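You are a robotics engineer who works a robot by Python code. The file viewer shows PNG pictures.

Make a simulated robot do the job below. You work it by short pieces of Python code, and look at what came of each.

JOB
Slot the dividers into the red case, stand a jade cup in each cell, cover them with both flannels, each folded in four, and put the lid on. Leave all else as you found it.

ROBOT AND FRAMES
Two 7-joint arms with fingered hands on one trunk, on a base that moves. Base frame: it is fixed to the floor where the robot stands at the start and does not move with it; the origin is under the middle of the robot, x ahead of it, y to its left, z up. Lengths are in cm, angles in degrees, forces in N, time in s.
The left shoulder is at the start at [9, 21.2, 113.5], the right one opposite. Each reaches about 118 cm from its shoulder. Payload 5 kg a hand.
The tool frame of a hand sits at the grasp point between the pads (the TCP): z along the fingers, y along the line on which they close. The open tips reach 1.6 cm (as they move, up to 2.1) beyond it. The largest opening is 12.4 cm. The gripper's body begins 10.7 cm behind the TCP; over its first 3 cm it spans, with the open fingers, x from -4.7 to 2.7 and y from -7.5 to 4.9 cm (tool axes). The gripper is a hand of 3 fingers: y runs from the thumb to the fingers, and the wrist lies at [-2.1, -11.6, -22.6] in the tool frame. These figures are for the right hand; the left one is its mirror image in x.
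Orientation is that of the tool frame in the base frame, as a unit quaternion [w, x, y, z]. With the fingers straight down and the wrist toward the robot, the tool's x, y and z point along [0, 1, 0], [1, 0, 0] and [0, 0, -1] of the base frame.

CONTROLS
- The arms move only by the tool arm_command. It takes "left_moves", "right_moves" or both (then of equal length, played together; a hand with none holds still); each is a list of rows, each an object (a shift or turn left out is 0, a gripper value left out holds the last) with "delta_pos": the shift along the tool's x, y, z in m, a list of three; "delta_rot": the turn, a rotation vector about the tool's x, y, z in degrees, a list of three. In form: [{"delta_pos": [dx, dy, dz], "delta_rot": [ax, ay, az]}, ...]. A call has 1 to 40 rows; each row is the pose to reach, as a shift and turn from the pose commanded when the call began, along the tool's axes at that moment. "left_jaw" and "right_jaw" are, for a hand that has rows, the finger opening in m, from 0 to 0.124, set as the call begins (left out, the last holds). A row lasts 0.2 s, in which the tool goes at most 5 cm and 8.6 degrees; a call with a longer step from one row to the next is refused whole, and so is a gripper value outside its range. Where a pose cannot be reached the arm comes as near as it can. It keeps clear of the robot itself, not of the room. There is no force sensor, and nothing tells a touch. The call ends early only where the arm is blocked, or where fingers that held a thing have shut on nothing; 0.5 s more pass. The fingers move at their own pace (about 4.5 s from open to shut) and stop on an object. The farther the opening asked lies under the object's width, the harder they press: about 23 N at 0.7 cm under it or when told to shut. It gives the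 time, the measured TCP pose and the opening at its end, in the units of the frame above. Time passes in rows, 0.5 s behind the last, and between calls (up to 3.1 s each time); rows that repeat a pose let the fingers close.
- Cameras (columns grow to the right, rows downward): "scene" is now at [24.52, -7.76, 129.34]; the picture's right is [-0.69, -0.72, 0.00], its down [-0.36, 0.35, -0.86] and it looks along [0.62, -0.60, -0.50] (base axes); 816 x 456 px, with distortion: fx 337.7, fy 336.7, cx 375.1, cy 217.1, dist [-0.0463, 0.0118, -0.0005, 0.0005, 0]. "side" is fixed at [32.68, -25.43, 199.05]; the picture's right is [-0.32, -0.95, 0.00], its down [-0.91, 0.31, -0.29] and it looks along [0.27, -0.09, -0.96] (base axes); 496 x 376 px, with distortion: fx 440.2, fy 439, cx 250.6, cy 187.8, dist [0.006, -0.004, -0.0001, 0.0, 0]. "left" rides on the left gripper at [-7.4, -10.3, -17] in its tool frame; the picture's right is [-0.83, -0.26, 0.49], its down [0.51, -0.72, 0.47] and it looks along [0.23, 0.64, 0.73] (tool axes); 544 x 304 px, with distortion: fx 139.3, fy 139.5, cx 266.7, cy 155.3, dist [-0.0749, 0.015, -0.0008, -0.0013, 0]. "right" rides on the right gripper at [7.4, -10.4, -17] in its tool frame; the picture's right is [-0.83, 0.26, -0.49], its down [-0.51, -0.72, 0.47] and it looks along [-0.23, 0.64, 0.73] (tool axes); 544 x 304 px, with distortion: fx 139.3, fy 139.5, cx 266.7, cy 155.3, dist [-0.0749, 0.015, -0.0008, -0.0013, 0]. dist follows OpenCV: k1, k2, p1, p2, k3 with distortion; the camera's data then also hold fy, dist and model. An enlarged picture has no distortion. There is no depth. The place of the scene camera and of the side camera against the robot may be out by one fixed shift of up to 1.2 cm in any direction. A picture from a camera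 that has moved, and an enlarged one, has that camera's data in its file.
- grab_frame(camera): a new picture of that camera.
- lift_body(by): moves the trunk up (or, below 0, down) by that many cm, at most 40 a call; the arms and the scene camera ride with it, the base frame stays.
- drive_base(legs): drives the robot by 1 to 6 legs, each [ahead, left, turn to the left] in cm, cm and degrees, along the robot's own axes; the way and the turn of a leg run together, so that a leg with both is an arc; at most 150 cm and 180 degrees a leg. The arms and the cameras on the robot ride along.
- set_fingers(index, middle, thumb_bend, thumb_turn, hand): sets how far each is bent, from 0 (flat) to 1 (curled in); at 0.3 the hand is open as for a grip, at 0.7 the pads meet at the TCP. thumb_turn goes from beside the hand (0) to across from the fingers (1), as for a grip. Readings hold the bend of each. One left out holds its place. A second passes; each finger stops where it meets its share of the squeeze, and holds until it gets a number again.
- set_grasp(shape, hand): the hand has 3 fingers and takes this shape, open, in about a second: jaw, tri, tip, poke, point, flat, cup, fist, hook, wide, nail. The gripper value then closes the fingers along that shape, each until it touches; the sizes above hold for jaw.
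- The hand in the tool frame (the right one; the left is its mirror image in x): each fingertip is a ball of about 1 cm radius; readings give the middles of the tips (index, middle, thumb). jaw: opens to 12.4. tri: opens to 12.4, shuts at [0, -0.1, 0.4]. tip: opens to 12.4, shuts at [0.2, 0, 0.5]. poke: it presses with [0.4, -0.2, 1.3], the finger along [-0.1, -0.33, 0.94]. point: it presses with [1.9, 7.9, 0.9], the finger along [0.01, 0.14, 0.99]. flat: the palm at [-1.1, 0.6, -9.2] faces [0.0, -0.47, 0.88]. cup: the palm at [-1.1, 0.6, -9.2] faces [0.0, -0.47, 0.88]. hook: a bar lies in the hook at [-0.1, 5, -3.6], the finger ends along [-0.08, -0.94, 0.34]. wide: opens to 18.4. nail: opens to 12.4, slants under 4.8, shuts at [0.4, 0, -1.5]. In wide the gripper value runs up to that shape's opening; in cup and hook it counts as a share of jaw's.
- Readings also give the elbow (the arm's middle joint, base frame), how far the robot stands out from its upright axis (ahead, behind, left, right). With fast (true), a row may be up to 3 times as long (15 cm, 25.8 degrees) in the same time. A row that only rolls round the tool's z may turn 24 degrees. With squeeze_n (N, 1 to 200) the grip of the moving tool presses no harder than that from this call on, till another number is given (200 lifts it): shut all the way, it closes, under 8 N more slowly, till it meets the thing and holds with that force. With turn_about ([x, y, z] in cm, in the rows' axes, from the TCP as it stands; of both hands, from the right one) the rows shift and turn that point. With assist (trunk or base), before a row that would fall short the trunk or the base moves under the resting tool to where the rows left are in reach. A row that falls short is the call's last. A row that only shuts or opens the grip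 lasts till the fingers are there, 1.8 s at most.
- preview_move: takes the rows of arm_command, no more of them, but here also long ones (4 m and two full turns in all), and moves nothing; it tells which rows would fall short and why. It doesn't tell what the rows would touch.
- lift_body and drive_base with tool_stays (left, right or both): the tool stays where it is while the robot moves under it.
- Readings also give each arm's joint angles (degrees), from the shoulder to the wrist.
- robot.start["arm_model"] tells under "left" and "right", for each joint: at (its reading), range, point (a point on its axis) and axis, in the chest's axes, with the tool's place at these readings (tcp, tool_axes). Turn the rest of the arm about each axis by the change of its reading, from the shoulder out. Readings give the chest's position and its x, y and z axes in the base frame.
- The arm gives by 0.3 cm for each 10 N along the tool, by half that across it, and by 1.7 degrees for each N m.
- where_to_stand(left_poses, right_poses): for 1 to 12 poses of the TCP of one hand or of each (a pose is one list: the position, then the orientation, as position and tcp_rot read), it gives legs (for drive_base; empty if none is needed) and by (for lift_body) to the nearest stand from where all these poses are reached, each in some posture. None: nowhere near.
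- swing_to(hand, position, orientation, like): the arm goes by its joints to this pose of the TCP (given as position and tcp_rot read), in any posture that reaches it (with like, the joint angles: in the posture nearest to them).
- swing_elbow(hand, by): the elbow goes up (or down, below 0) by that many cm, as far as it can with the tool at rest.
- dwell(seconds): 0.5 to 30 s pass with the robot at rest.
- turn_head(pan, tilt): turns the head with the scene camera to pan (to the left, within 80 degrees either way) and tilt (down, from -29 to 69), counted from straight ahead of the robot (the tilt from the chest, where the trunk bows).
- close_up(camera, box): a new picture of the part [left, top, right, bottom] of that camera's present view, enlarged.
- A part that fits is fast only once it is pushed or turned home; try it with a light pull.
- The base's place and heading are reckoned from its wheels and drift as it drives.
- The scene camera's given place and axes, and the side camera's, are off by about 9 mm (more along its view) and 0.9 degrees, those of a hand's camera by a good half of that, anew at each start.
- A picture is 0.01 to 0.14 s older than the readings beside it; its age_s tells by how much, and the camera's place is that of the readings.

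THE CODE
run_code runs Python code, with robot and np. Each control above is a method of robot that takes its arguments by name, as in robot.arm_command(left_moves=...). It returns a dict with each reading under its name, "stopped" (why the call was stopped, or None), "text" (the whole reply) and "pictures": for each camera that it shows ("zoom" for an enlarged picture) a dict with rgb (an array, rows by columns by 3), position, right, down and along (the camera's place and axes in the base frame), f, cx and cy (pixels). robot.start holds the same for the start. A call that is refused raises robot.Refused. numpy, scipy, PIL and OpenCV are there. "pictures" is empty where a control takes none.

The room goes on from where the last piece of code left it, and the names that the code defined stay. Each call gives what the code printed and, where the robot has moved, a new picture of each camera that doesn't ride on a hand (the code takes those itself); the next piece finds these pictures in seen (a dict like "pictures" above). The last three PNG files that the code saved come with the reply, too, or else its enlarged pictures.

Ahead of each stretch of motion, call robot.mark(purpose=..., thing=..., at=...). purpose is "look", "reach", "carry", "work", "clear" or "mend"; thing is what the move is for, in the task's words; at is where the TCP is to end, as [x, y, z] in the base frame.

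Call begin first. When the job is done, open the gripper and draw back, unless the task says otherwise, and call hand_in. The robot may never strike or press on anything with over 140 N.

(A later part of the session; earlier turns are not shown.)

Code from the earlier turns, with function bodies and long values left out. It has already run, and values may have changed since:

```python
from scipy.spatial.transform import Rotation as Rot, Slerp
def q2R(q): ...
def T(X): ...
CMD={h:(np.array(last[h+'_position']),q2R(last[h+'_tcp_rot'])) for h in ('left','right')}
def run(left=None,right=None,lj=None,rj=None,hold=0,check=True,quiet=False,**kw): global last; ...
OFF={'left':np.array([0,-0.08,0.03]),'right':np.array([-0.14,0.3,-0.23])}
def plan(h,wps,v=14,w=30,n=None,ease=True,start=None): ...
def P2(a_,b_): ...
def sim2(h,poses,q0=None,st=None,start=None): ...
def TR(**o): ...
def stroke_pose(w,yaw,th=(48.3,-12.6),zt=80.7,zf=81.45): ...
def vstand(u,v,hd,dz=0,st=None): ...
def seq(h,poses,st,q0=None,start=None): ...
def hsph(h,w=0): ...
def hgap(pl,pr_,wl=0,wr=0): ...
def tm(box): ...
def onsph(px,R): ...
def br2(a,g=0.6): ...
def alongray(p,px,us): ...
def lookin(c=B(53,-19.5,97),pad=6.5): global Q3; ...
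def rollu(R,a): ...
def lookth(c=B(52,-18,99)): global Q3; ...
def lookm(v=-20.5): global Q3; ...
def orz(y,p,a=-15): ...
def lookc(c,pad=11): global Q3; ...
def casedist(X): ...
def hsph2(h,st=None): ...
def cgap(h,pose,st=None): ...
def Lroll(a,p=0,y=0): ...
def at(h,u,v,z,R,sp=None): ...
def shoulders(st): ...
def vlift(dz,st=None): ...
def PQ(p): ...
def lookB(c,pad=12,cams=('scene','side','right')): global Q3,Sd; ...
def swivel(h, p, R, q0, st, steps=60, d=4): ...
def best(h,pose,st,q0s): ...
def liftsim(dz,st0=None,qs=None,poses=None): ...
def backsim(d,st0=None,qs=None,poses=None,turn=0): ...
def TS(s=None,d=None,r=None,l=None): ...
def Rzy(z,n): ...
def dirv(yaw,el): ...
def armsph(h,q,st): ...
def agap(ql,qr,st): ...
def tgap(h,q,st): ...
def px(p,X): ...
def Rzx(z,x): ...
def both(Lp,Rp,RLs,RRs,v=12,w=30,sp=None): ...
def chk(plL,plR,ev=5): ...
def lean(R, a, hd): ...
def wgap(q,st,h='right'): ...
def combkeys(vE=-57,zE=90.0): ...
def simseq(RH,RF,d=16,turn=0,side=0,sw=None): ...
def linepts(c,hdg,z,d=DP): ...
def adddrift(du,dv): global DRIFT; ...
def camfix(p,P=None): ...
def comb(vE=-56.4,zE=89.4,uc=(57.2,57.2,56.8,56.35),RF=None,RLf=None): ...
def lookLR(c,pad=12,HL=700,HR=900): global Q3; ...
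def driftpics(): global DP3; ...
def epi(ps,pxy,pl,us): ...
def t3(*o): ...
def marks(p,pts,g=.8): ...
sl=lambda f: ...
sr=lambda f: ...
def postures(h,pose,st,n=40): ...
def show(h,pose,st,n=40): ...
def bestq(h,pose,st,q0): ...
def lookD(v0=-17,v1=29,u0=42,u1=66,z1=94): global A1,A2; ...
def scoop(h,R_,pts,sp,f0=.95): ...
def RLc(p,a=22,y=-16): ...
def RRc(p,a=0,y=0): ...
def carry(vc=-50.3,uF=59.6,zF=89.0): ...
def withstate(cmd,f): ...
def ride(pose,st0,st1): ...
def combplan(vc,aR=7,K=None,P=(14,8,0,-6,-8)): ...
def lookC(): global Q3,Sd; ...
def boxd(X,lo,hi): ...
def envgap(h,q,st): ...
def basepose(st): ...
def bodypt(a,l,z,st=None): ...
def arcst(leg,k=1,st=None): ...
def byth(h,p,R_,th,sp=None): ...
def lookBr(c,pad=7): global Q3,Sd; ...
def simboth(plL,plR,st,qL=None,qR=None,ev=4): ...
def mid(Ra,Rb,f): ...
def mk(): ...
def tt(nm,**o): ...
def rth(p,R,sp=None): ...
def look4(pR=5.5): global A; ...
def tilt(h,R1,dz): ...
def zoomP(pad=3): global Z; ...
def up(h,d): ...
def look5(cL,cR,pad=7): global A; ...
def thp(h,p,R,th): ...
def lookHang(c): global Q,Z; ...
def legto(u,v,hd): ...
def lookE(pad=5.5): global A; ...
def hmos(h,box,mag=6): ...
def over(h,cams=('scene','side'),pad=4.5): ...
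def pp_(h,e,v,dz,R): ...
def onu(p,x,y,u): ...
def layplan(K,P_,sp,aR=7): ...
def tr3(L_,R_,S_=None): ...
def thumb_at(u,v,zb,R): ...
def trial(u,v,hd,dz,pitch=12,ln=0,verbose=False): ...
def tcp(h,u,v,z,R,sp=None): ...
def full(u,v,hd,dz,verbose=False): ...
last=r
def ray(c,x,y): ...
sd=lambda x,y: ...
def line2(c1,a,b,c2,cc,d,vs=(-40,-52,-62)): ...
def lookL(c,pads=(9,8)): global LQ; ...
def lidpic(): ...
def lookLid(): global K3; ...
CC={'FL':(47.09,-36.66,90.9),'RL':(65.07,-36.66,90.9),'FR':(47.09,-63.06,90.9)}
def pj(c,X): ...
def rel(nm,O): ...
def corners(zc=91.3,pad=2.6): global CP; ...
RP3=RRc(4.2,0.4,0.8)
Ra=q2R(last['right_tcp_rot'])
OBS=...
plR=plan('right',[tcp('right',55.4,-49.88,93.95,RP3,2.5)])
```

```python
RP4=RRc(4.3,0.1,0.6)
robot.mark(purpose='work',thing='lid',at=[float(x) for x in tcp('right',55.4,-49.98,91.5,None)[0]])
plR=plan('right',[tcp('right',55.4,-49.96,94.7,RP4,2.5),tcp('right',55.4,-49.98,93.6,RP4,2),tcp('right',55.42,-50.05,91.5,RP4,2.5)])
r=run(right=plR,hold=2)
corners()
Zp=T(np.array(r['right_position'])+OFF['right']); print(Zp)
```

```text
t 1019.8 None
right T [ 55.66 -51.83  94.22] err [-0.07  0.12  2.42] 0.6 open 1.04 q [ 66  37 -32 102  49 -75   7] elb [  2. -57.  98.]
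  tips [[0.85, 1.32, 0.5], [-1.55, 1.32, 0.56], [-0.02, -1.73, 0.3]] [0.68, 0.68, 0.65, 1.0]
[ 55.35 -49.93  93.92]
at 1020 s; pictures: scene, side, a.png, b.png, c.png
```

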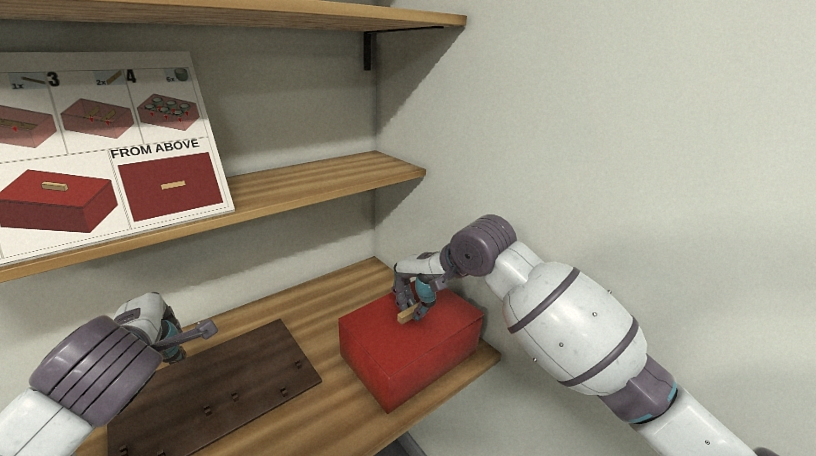

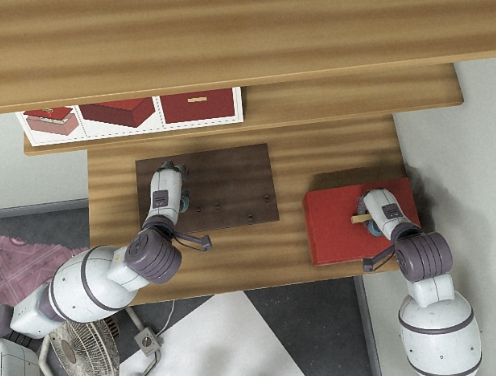

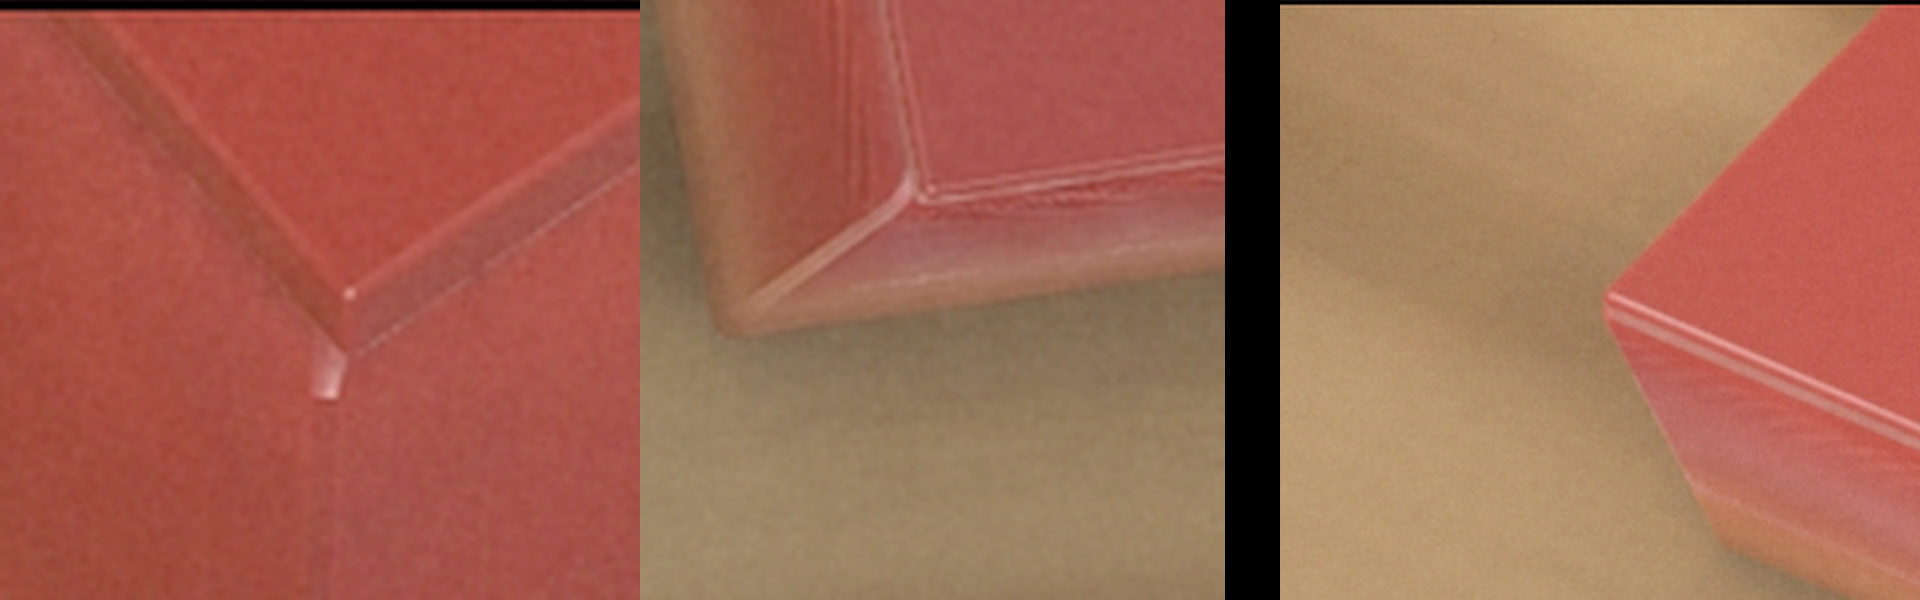

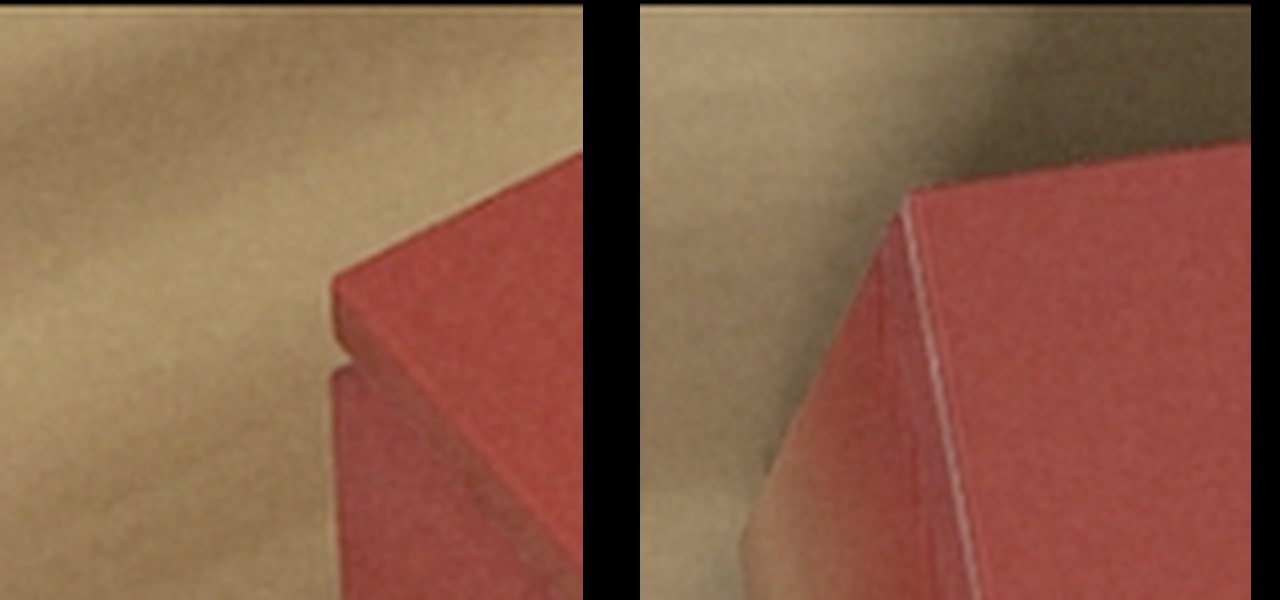

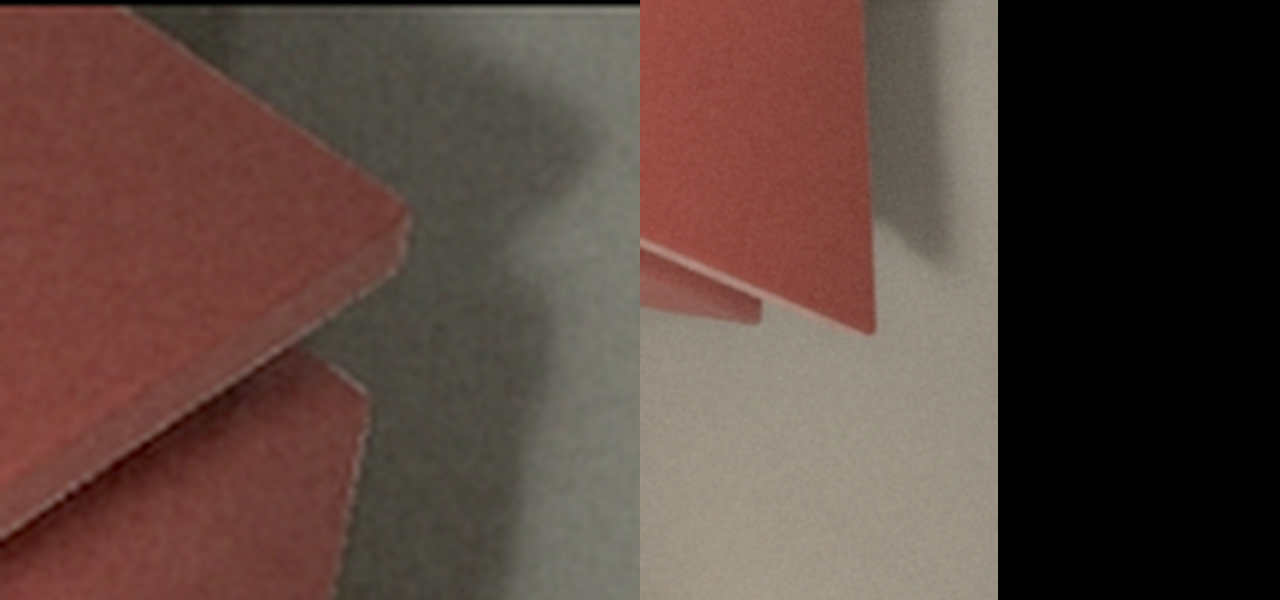

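```python
OBS={('FL','scene'):((349,296),(325,400)),('FL','side'):((286,197),(255,216)),('FL','right'):((326,296),(326,320)),('RL','scene'):((333,277),(331,376)),('RL','side'):((270,189),(252,218)),('FR','scene'):((414,213),(372,396)),('FR','right'):((237,335),(121,325))}
for nm in CC: print(nm,rel(nm,OBS))
robot.mark(purpose='mend',thing='lid',at=[float(x) for x in tcp('right',55.4,-49.85,94.4,None)[0]])
plR=plan('right',[tcp('right',55.4,-49.95,94.3,RP4,3),tcp('right',55.4,-49.85,94.45,RRc(4.2,0.2,0.75),1.5)])
r=run(right=plR)
corners()
```

```text
scene model-seen [-42. -44.] [[-1.72, 1.31], [-1.97, 1.52]]
    side model-seen [ 1. 73.] [[-0.19, 0.35], [-0.23, 0.42]]
    right model-seen [ 57. -72.] [[-0.59, -0.87], [-0.67, -0.98]]
FL (array([ 0.  , -0.12,  0.83]), [0.03, 0.04, 0.03])
    scene model-seen [-77. -29.] [[-2.66, 1.39], [-3.05, 1.59]]
    side model-seen [19. 69.] [[-0.69, 0.45], [-0.79, 0.52]]
RL (array([ 0.01, -0.05,  0.82]), [0.01, 0.01])
    scene model-seen [-77. -65.] [[-1.28, 2.08], [-1.53, 2.5]]
    right model-seen [ 10. -96.] [[-0.4, 2.23], [-0.49, 2.69]]
FR (array([ 0.06, -0.2 ,  1.47]), [0.04, 0.04])
t 1021.7 None
right T [ 55.7  -51.73  94.83] err [-0.01  0.02  0.08] 0.2 open 0.97 q [ 66  37 -31 103  49 -76   7] elb [  2. -57.  98.]
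  tips [[0.85, 1.32, 0.5], [-1.55, 1.32, 0.56], [-0.02, -1.73, 0.3]] [0.68, 0.68, 0.65, 1.0]
at 1022 s; pictures: scene, side, a.png, b.png, c.png
```

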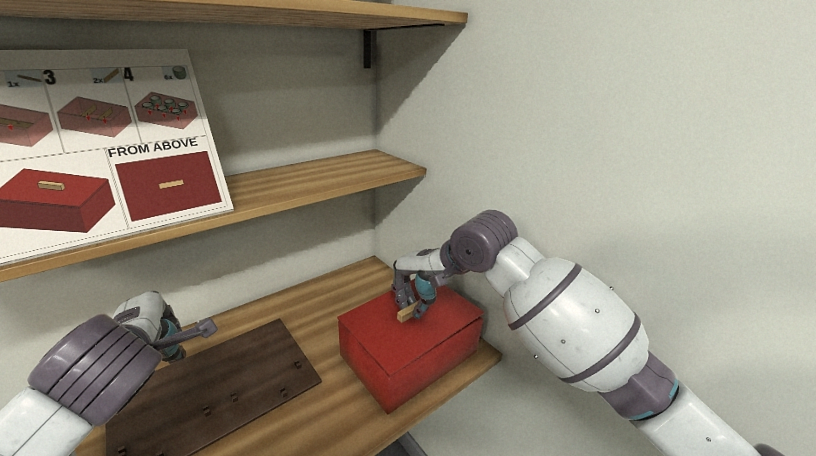

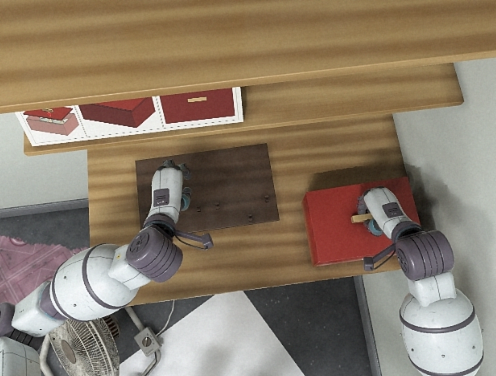

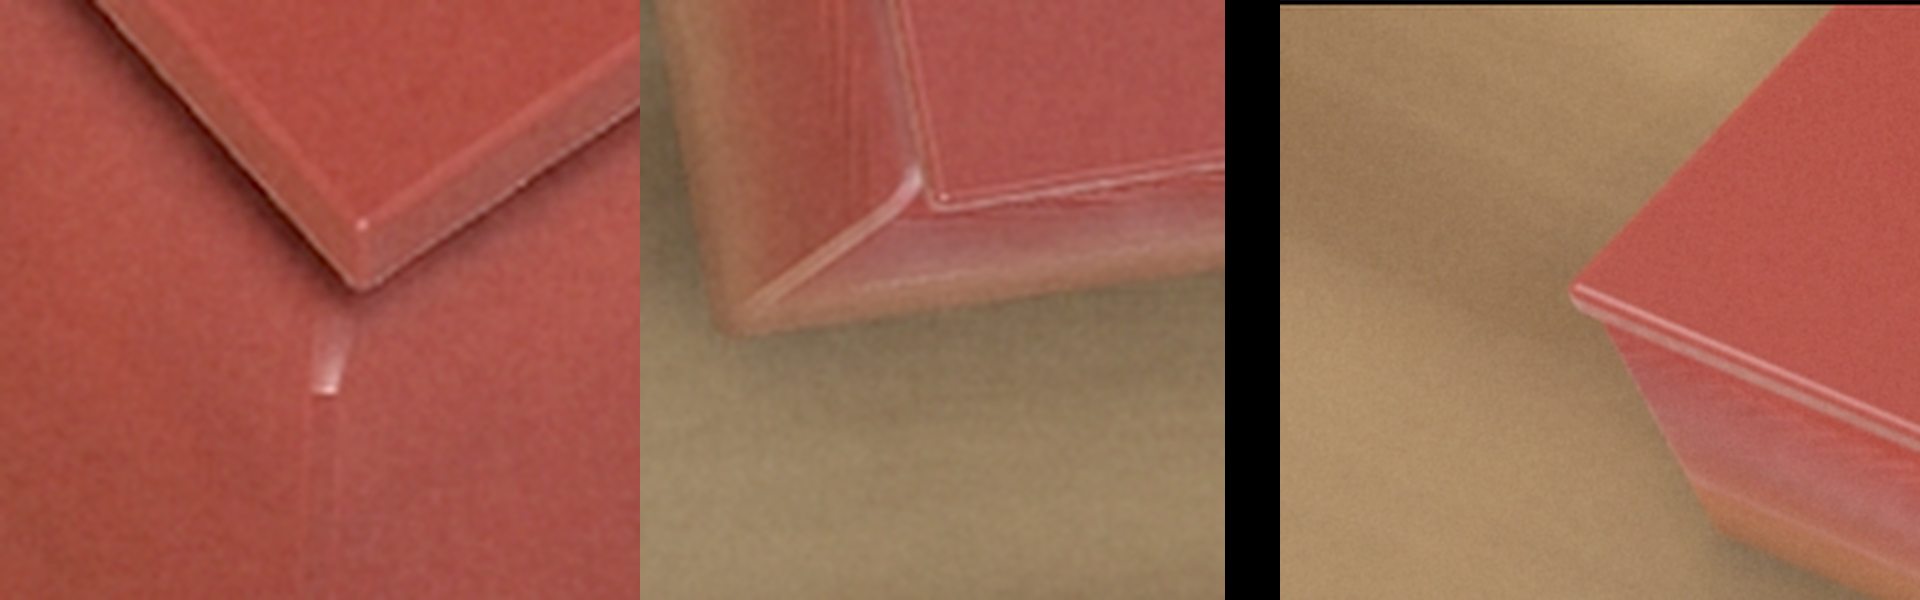

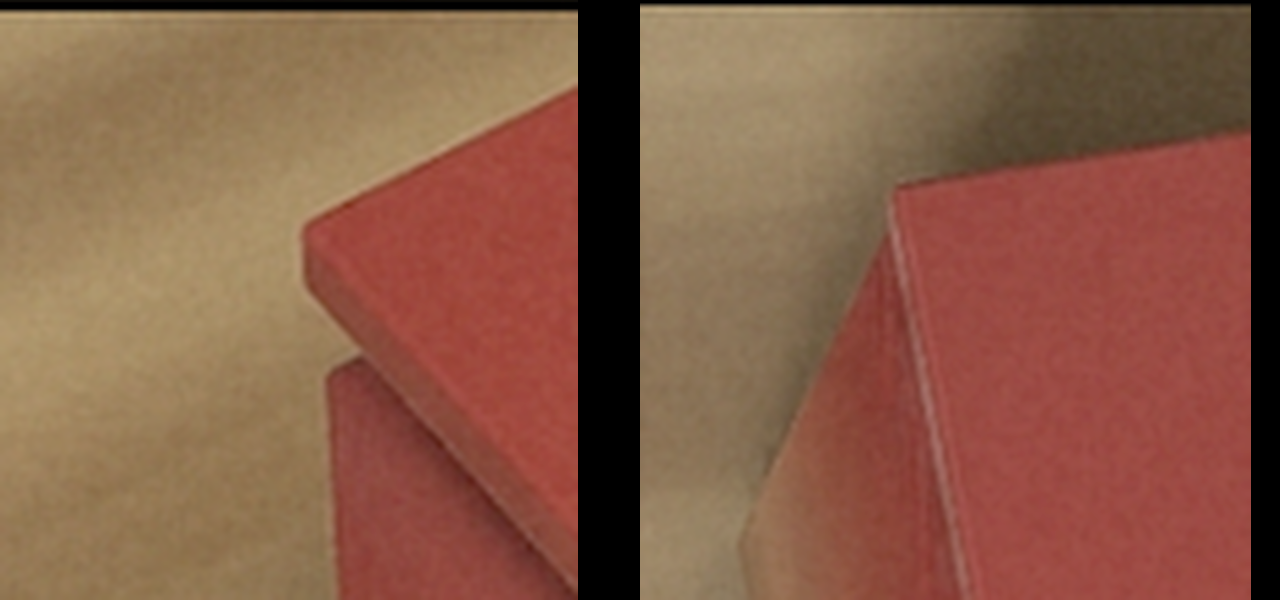

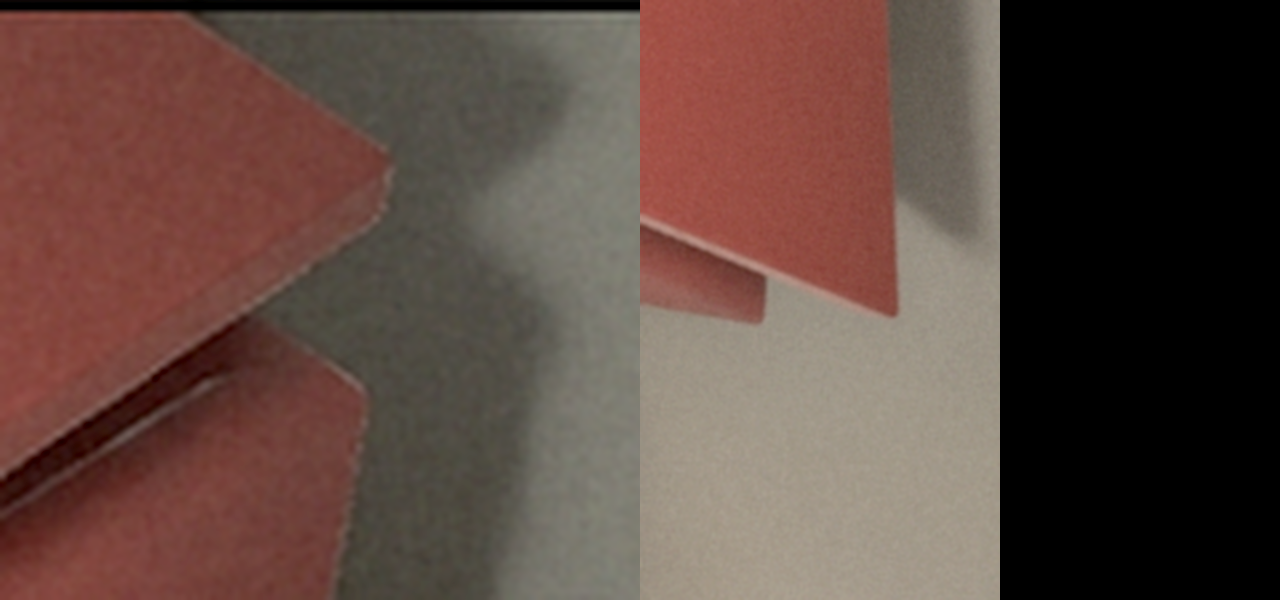

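```python
OBS={('FL','scene'):((362,227),(325,395)),('FL','side'):((297,205),(255,216)),('FL','right'):((292,289),(326,322)),('RL','scene'):((303,228),(327,378)),('RL','side'):((255,187),(252,218)),('FR','scene'):((394,160),(369,396)),('FR','right'):((259,318),(123,325))}
O_={nm:rel(nm,OBS)[0] for nm in CC}; print(O_)
def fitlid(O):
    P=np.array([[-9,13.2],[9,13.2],[-9,-13.2]]); D=np.array([O[k] for k in ('FL','RL','FR')])
    A=np.r_[np.c_[np.ones(3),np.zeros(3),-P[:,1]],np.c_[np.zeros(3),np.ones(3),P[:,0]]]; x=np.linalg.lstsq(A,np.r_[D[:,0],D[:,1]],rcond=None)[0]
    z=np.linalg.solve(np.c_[np.ones(3),P],D[:,2])
    print('du dv',x[:2].round(2),'yaw',round(np.degrees(x[2]),2),'h',round(z[0],2),'rear up deg',round(np.degrees(z[1]),2),'left up deg',round(np.degrees(z[2]),2)); return x,z
fitlid(O_)
fitlid({'FL':(-0.03,.06,.84),'RL':(-.03,.13,.81),'FR':(.06,-.04,.74)})
fitlid({'FL':(0,-.12,.83),'RL':(.01,-.05,.82),'FR':(.06,-.2,1.47)})
fitlid({'FL':(0,.01,1.53),'RL':(.01,0,1.59),'FR':(-.08,-.04,1.25)})
Ra=q2R(last['right_tcp_rot']); print('rot err',T(Rot.from_matrix(Ra@CMD['right'][1].T).as_rotvec())*57.3)
```

```text
scene model-seen [-44. -42.] [[-1.42, 0.98], [-1.67, 1.19]]
    side model-seen [ 1. 73.] [[-0.27, 0.27], [-0.3, 0.34]]
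    right model-seen [ 52. -75.] [[-0.57, -0.62], [-0.65, -0.73]]
    scene model-seen [-77. -29.] [[-2.16, 1.27], [-2.54, 1.48]]
    side model-seen [19. 69.] [[-0.66, 0.56], [-0.76, 0.63]]
    scene model-seen [-75. -65.] [[-0.89, 1.75], [-1.14, 2.16]]
    right model-seen [ 12. -96.] [[-0.14, 1.82], [-0.23, 2.28]]
{'FL': array([-0.15, -0.07,  1.57]), 'RL': array([-0.13,  0.19,  1.5 ]), 'FR': array([ 0.24, -0.17,  1.81])}
du dv [0.05 0.03] yaw 0.88 h 1.66 rear up deg -0.22 left up deg -0.52
du dv [0.02 0.06] yaw 0.25 h 0.78 rear up deg -0.1 left up deg 0.22
du dv [ 0.04 -0.11] yaw 0.19 h 1.14 rear up deg -0.03 left up deg -1.39
du dv [-0.03 -0.02] yaw -0.11 h 1.42 rear up deg 0.19 left up deg 0.61
rot err [-0.13  0.01  0.12]
at 1022 s; pictures: none, as the robot has not moved
```

```python
RP5=RRc(4.35,-0.35,0.15)
robot.mark(purpose='work',thing='lid',at=[float(x) for x in tcp('right',55.37,-49.85,93.3,None)[0]])
plR=plan('right',[tcp('right',55.37,-49.84,94.35,RP5,0.5),tcp('right',55.37,-49.85,93.3,RP5,1.3)])
r=run(right=plR)
print(T(np.array(r['right_position'])+OFF['right']))
corners()
```

```text
t 1023.3 None
right T [ 55.66 -51.71  94.29] err [-0.02  0.04  0.69] 0.3 open 0.99 q [ 66  37 -31 103  49 -75   8] elb [  2. -57.  98.]
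  tips [[0.85, 1.32, 0.5], [-1.55, 1.32, 0.56], [-0.02, -1.73, 0.3]] [0.68, 0.68, 0.65, 1.0]
[ 55.35 -49.81  93.99]
at 1023 s; pictures: scene, side, a.png, b.png, c.png
```

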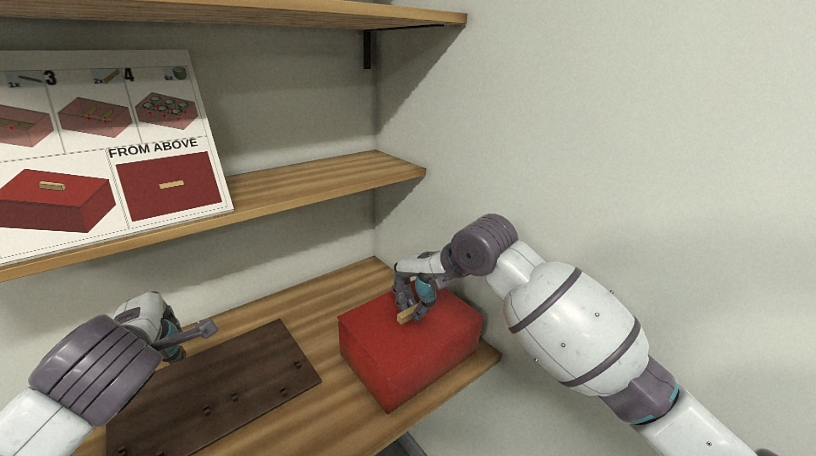

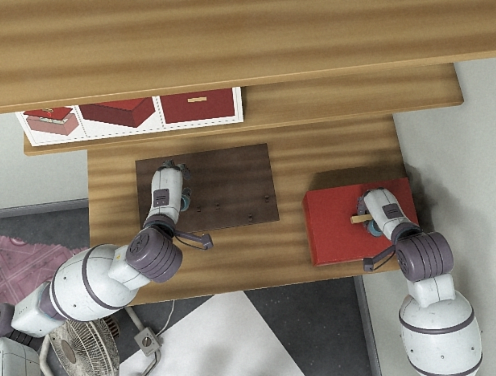

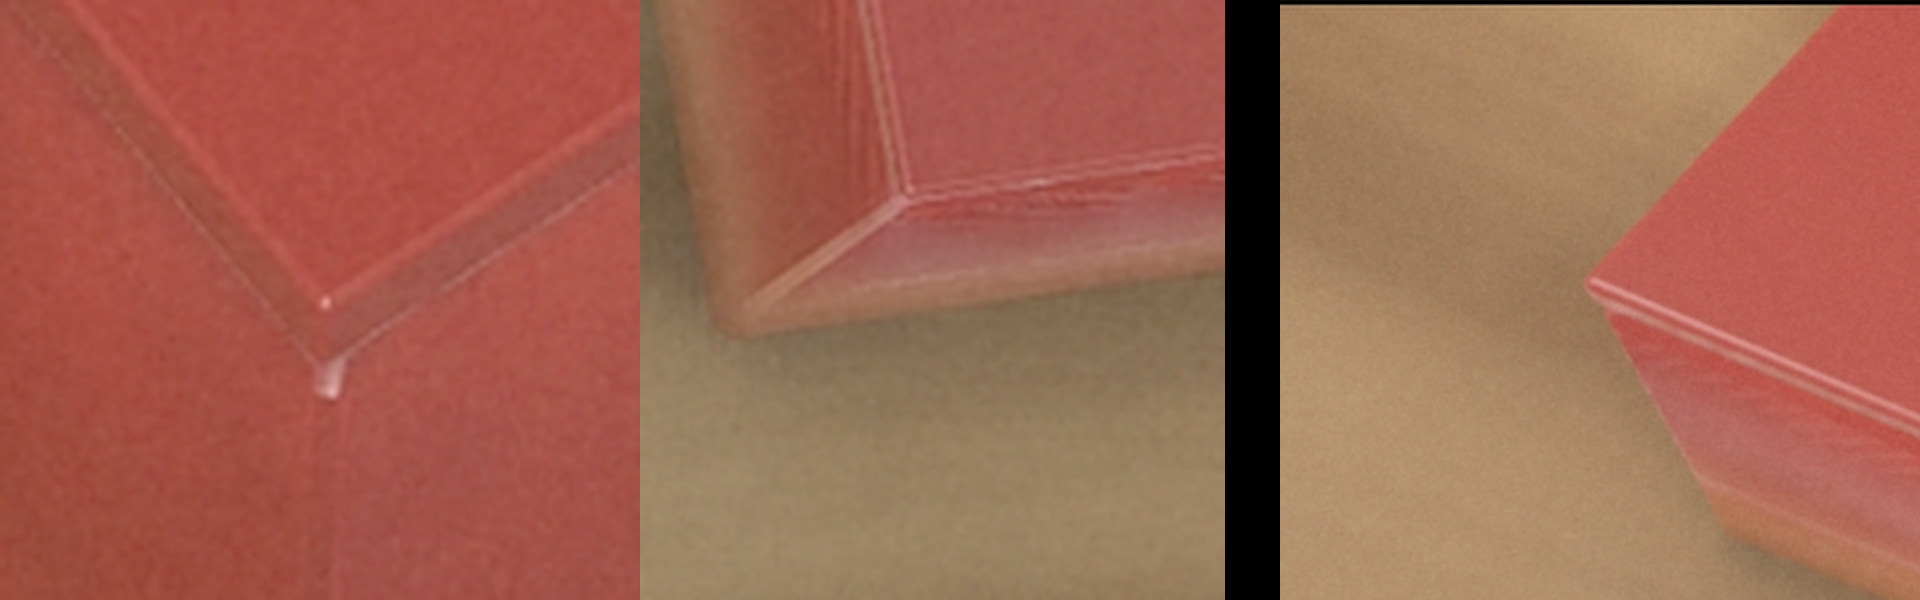

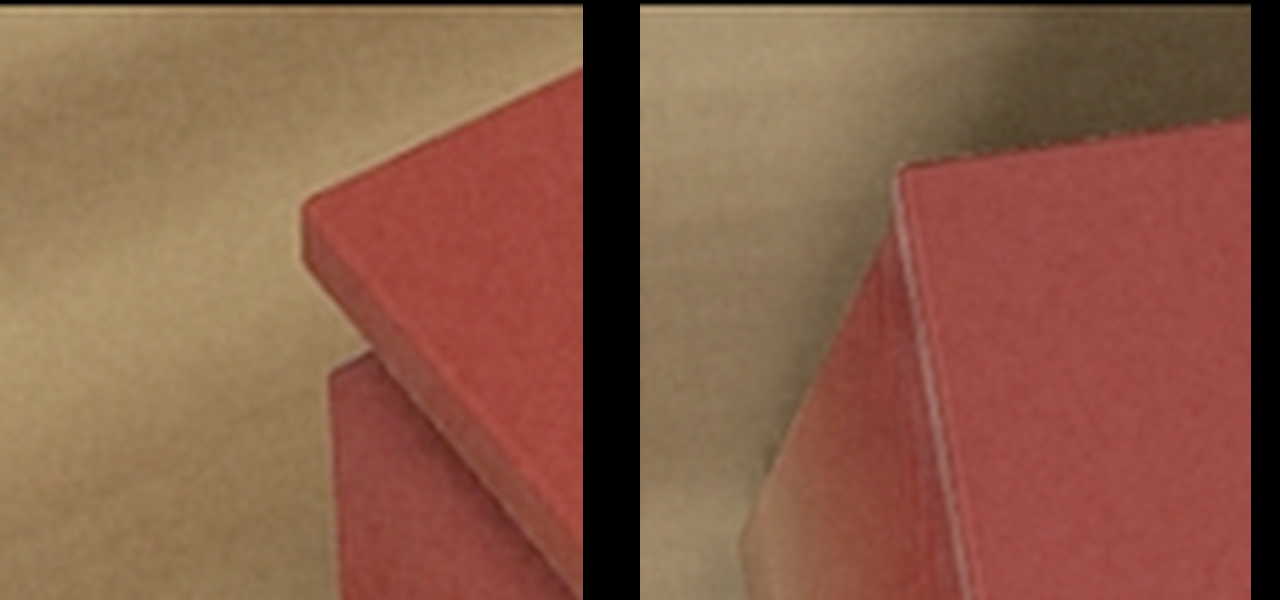

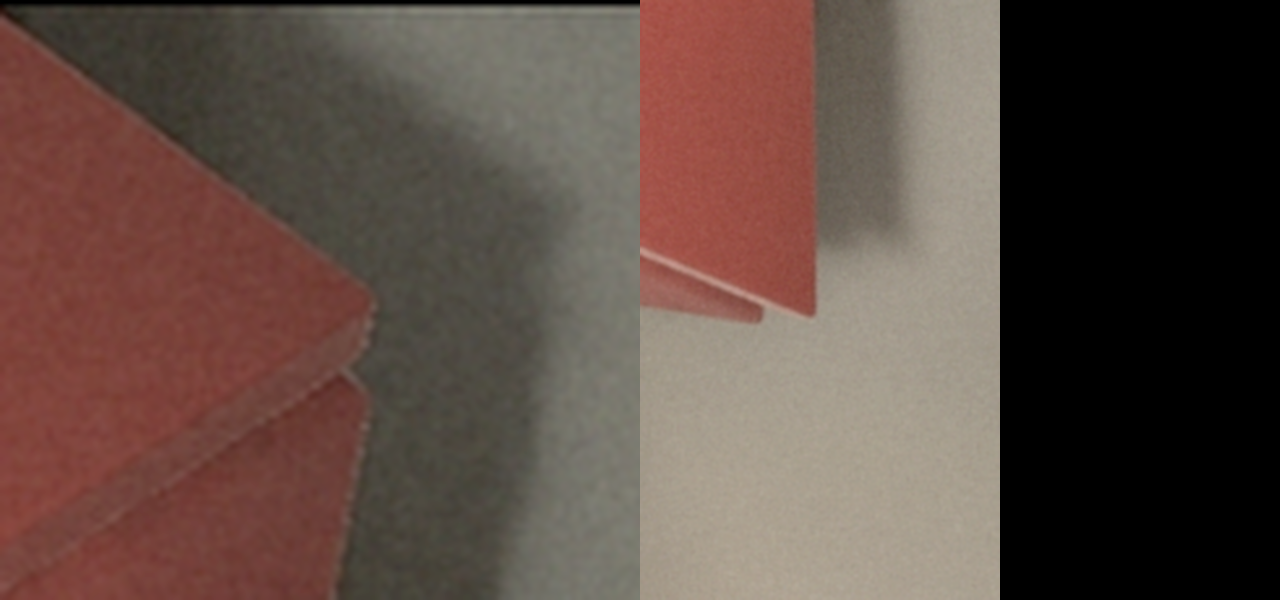

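```python
OBS={('FL','scene'):((325,305),(329,399)),('FL','side'):((262,196),(255,216)),('FL','right'):((305,284),(327,312)),('RL','scene'):((301,206),(329,377)),('RL','side'):((260,167),(252,218)),('FR','scene'):((377,296),(371,397)),('FR','right'):((177,319),(123,324))}
O_={nm:rel(nm,OBS)[0] for nm in CC}; print(O_); fitlid(O_)
Ra=q2R(last['right_tcp_rot']); print('rot err',T(Rot.from_matrix(Ra@CMD['right'][1].T).as_rotvec())*57.3)
```

```text
scene model-seen [-46. -44.] [[-1.67, 1.47], [-1.91, 1.67]]
    side model-seen [ 1. 73.] [[-0.16, 0.54], [-0.19, 0.61]]
    right model-seen [ 55. -68.] [[-0.6, -0.74], [-0.68, -0.86]]
    scene model-seen [-76. -28.] [[-1.99, 1.2], [-2.38, 1.41]]
    side model-seen [19. 69.] [[-0.51, 0.49], [-0.61, 0.56]]
    scene model-seen [-76. -66.] [[-1.61, 2.87], [-1.85, 3.28]]
    right model-seen [  9. -95.] [[-0.49, 3.05], [-0.57, 3.49]]
{'FL': array([0.02, 0.05, 0.82]), 'RL': array([0.02, 0.13, 1.53]), 'FR': array([ 0.1 , -0.01,  0.8 ])}
du dv [0.06 0.07] yaw 0.23 h 1.16 rear up deg 2.26 left up deg 0.04
rot err [ 0.04 -0.25  0.17]
at 1023 s; pictures: none, as the robot has not moved
```

```python
RP6=RRc(3.6,-0.35,0.15)
robot.mark(purpose='mend',thing='lid',at=[float(x) for x in tcp('right',55.2,-49.85,93.1,None)[0]])
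plR=plan('right',[tcp('right',55.3,-49.84,93.95,RP5,1.5),tcp('right',55.12,-49.84,93.9,RP6,0.6),tcp('right',55.2,-49.85,93.1,RP6,1.3)])
r=run(right=plR)
print(T(np.array(r['right_position'])+OFF['right']))
corners()
```

```text
t 1025.4 None
right T [ 55.54 -51.68  93.9 ] err [0.03 0.07 0.5 ] 0.2 open 0.97 q [ 66  37 -31 103  49 -76   8] elb [  2. -57.  98.]
  tips [[0.85, 1.32, 0.5], [-1.55, 1.32, 0.56], [-0.02, -1.73, 0.3]] [0.68, 0.68, 0.65, 1.0]
[ 55.23 -49.78  93.6 ]
at 1025 s; pictures: scene, side, a.png, b.png, c.png
```

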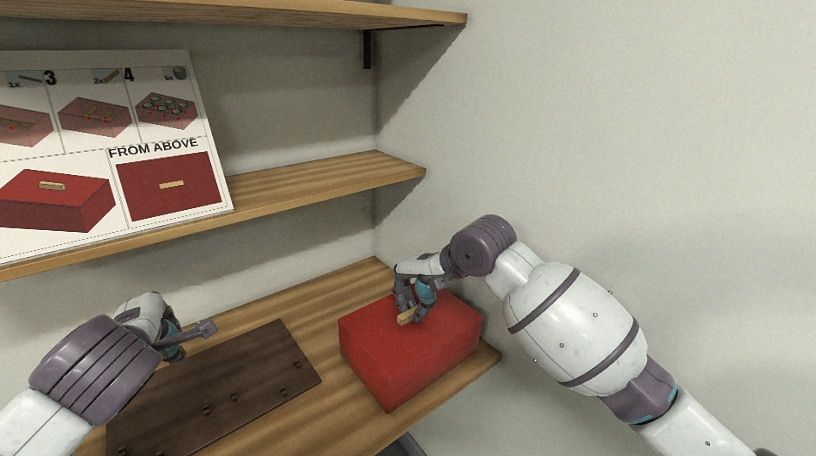

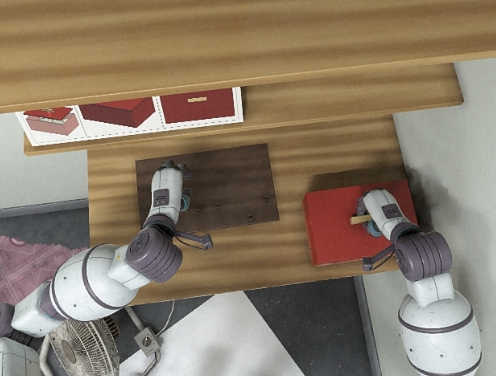

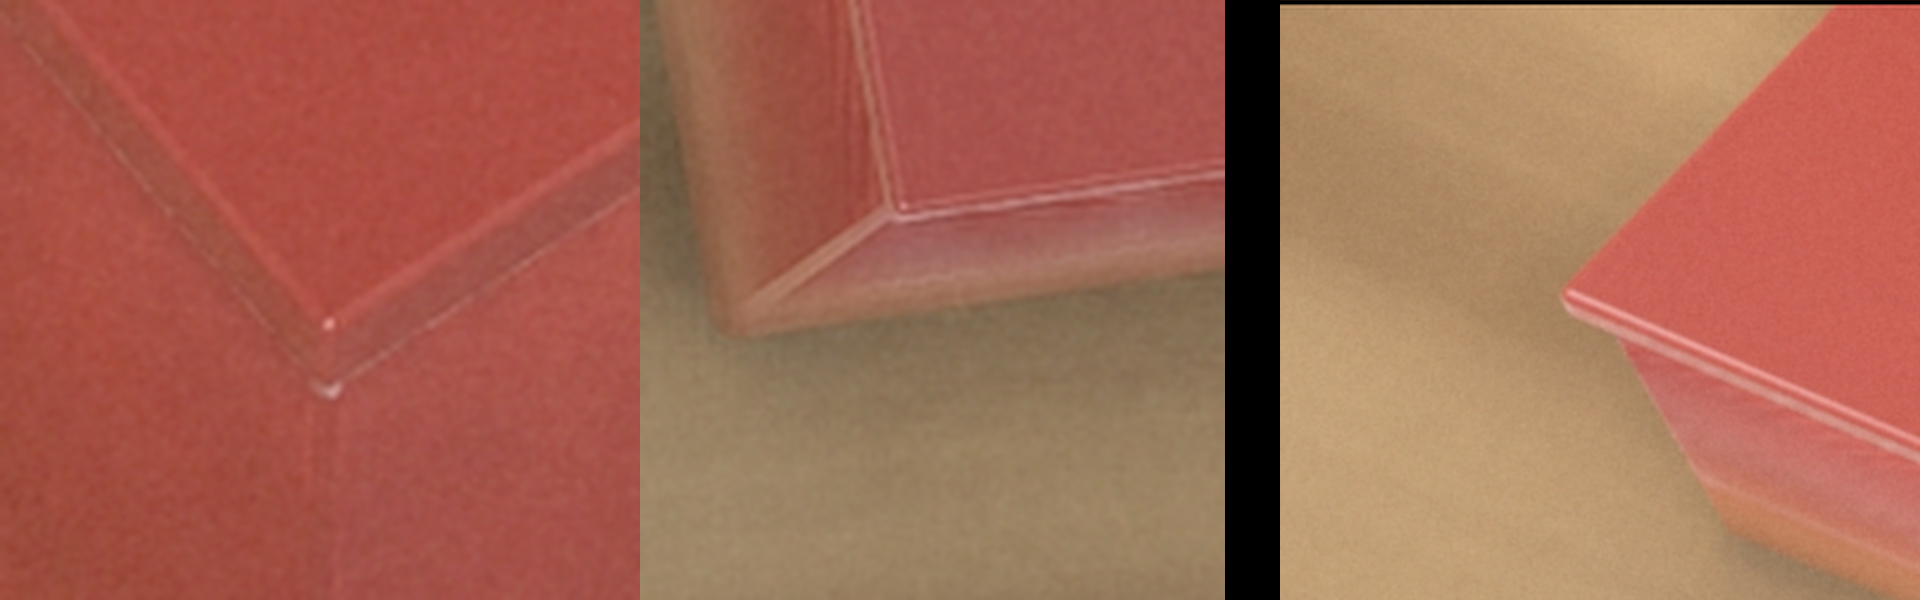

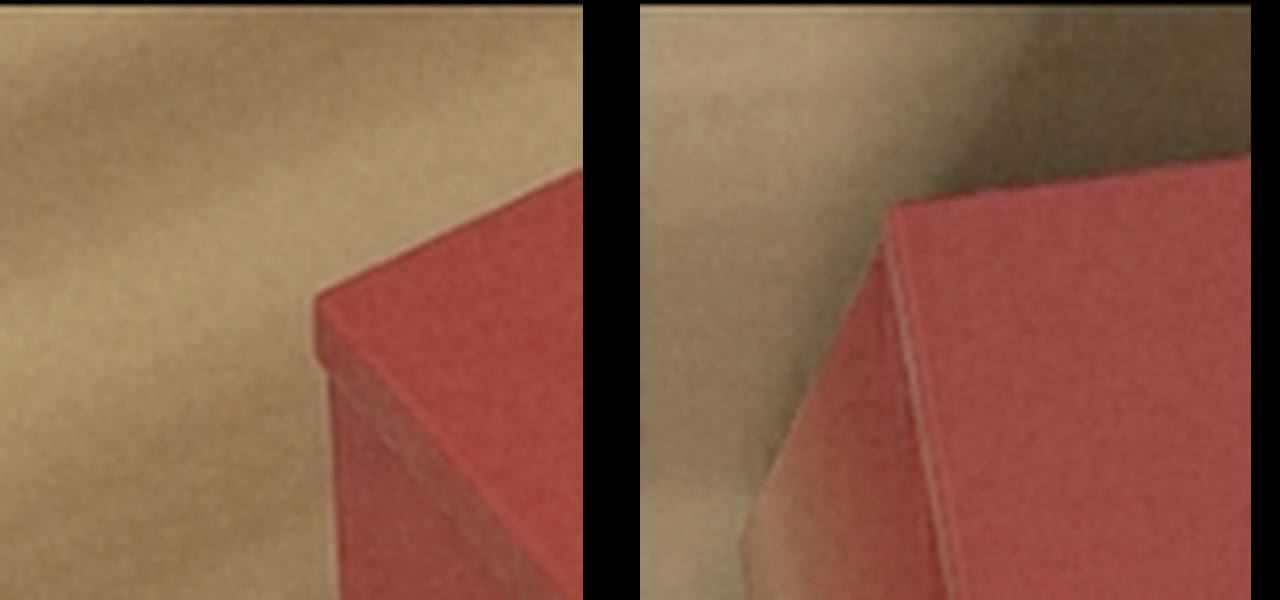

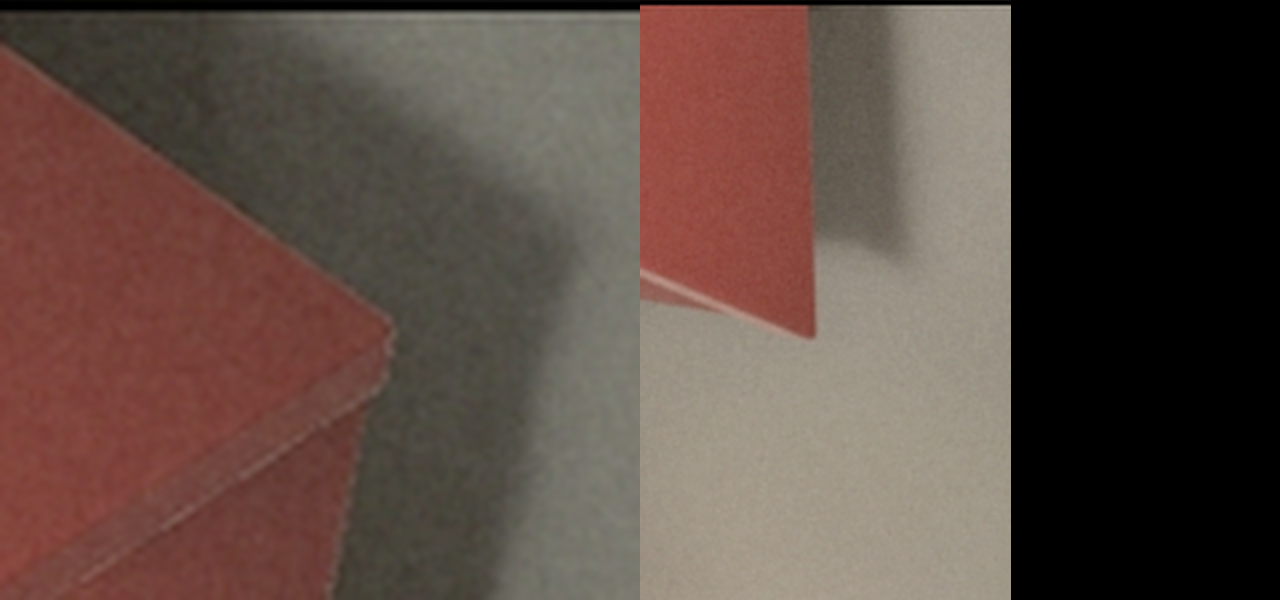

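```python
robot.mark(purpose='work',thing='lid',at=[float(x) for x in tcp('right',55.24,-49.85,91.6,None)[0]])
r=run(right=plan('right',[tcp('right',55.25,-49.87,91.6,RP6,2.5)]),hold=1)
print(T(np.array(r['right_position'])+OFF['right']))
r=run(right=plan('right',[tcp('right',55.25,-49.82,93.85,RP6,3)]))
print(T(np.array(r['right_position'])+OFF['right']))
corners()
```

```text
t 1026.7 None
right T [ 55.53 -51.65  93.86] err [-0.03  0.11  1.96] 0.6 open 1.01 q [ 66  37 -31 103  49 -75   8] elb [  2. -57.  98.]
  tips [[0.85, 1.32, 0.5], [-1.55, 1.32, 0.56], [-0.02, -1.73, 0.3]] [0.68, 0.68, 0.65, 1.0]
[ 55.22 -49.76  93.56]
t 1028.3 None
right T [ 55.55 -51.7   94.24] err [-0.01  0.02  0.09] 0.2 open 0.97 q [ 66  37 -31 103  49 -76   8] elb [  2. -57.  98.]
  tips [[0.85, 1.32, 0.5], [-1.55, 1.32, 0.56], [-0.02, -1.73, 0.3]] [0.68, 0.68, 0.65, 1.0]
[ 55.24 -49.8   93.94]
at 1028 s; pictures: scene, side, a.png, b.png, c.png
```

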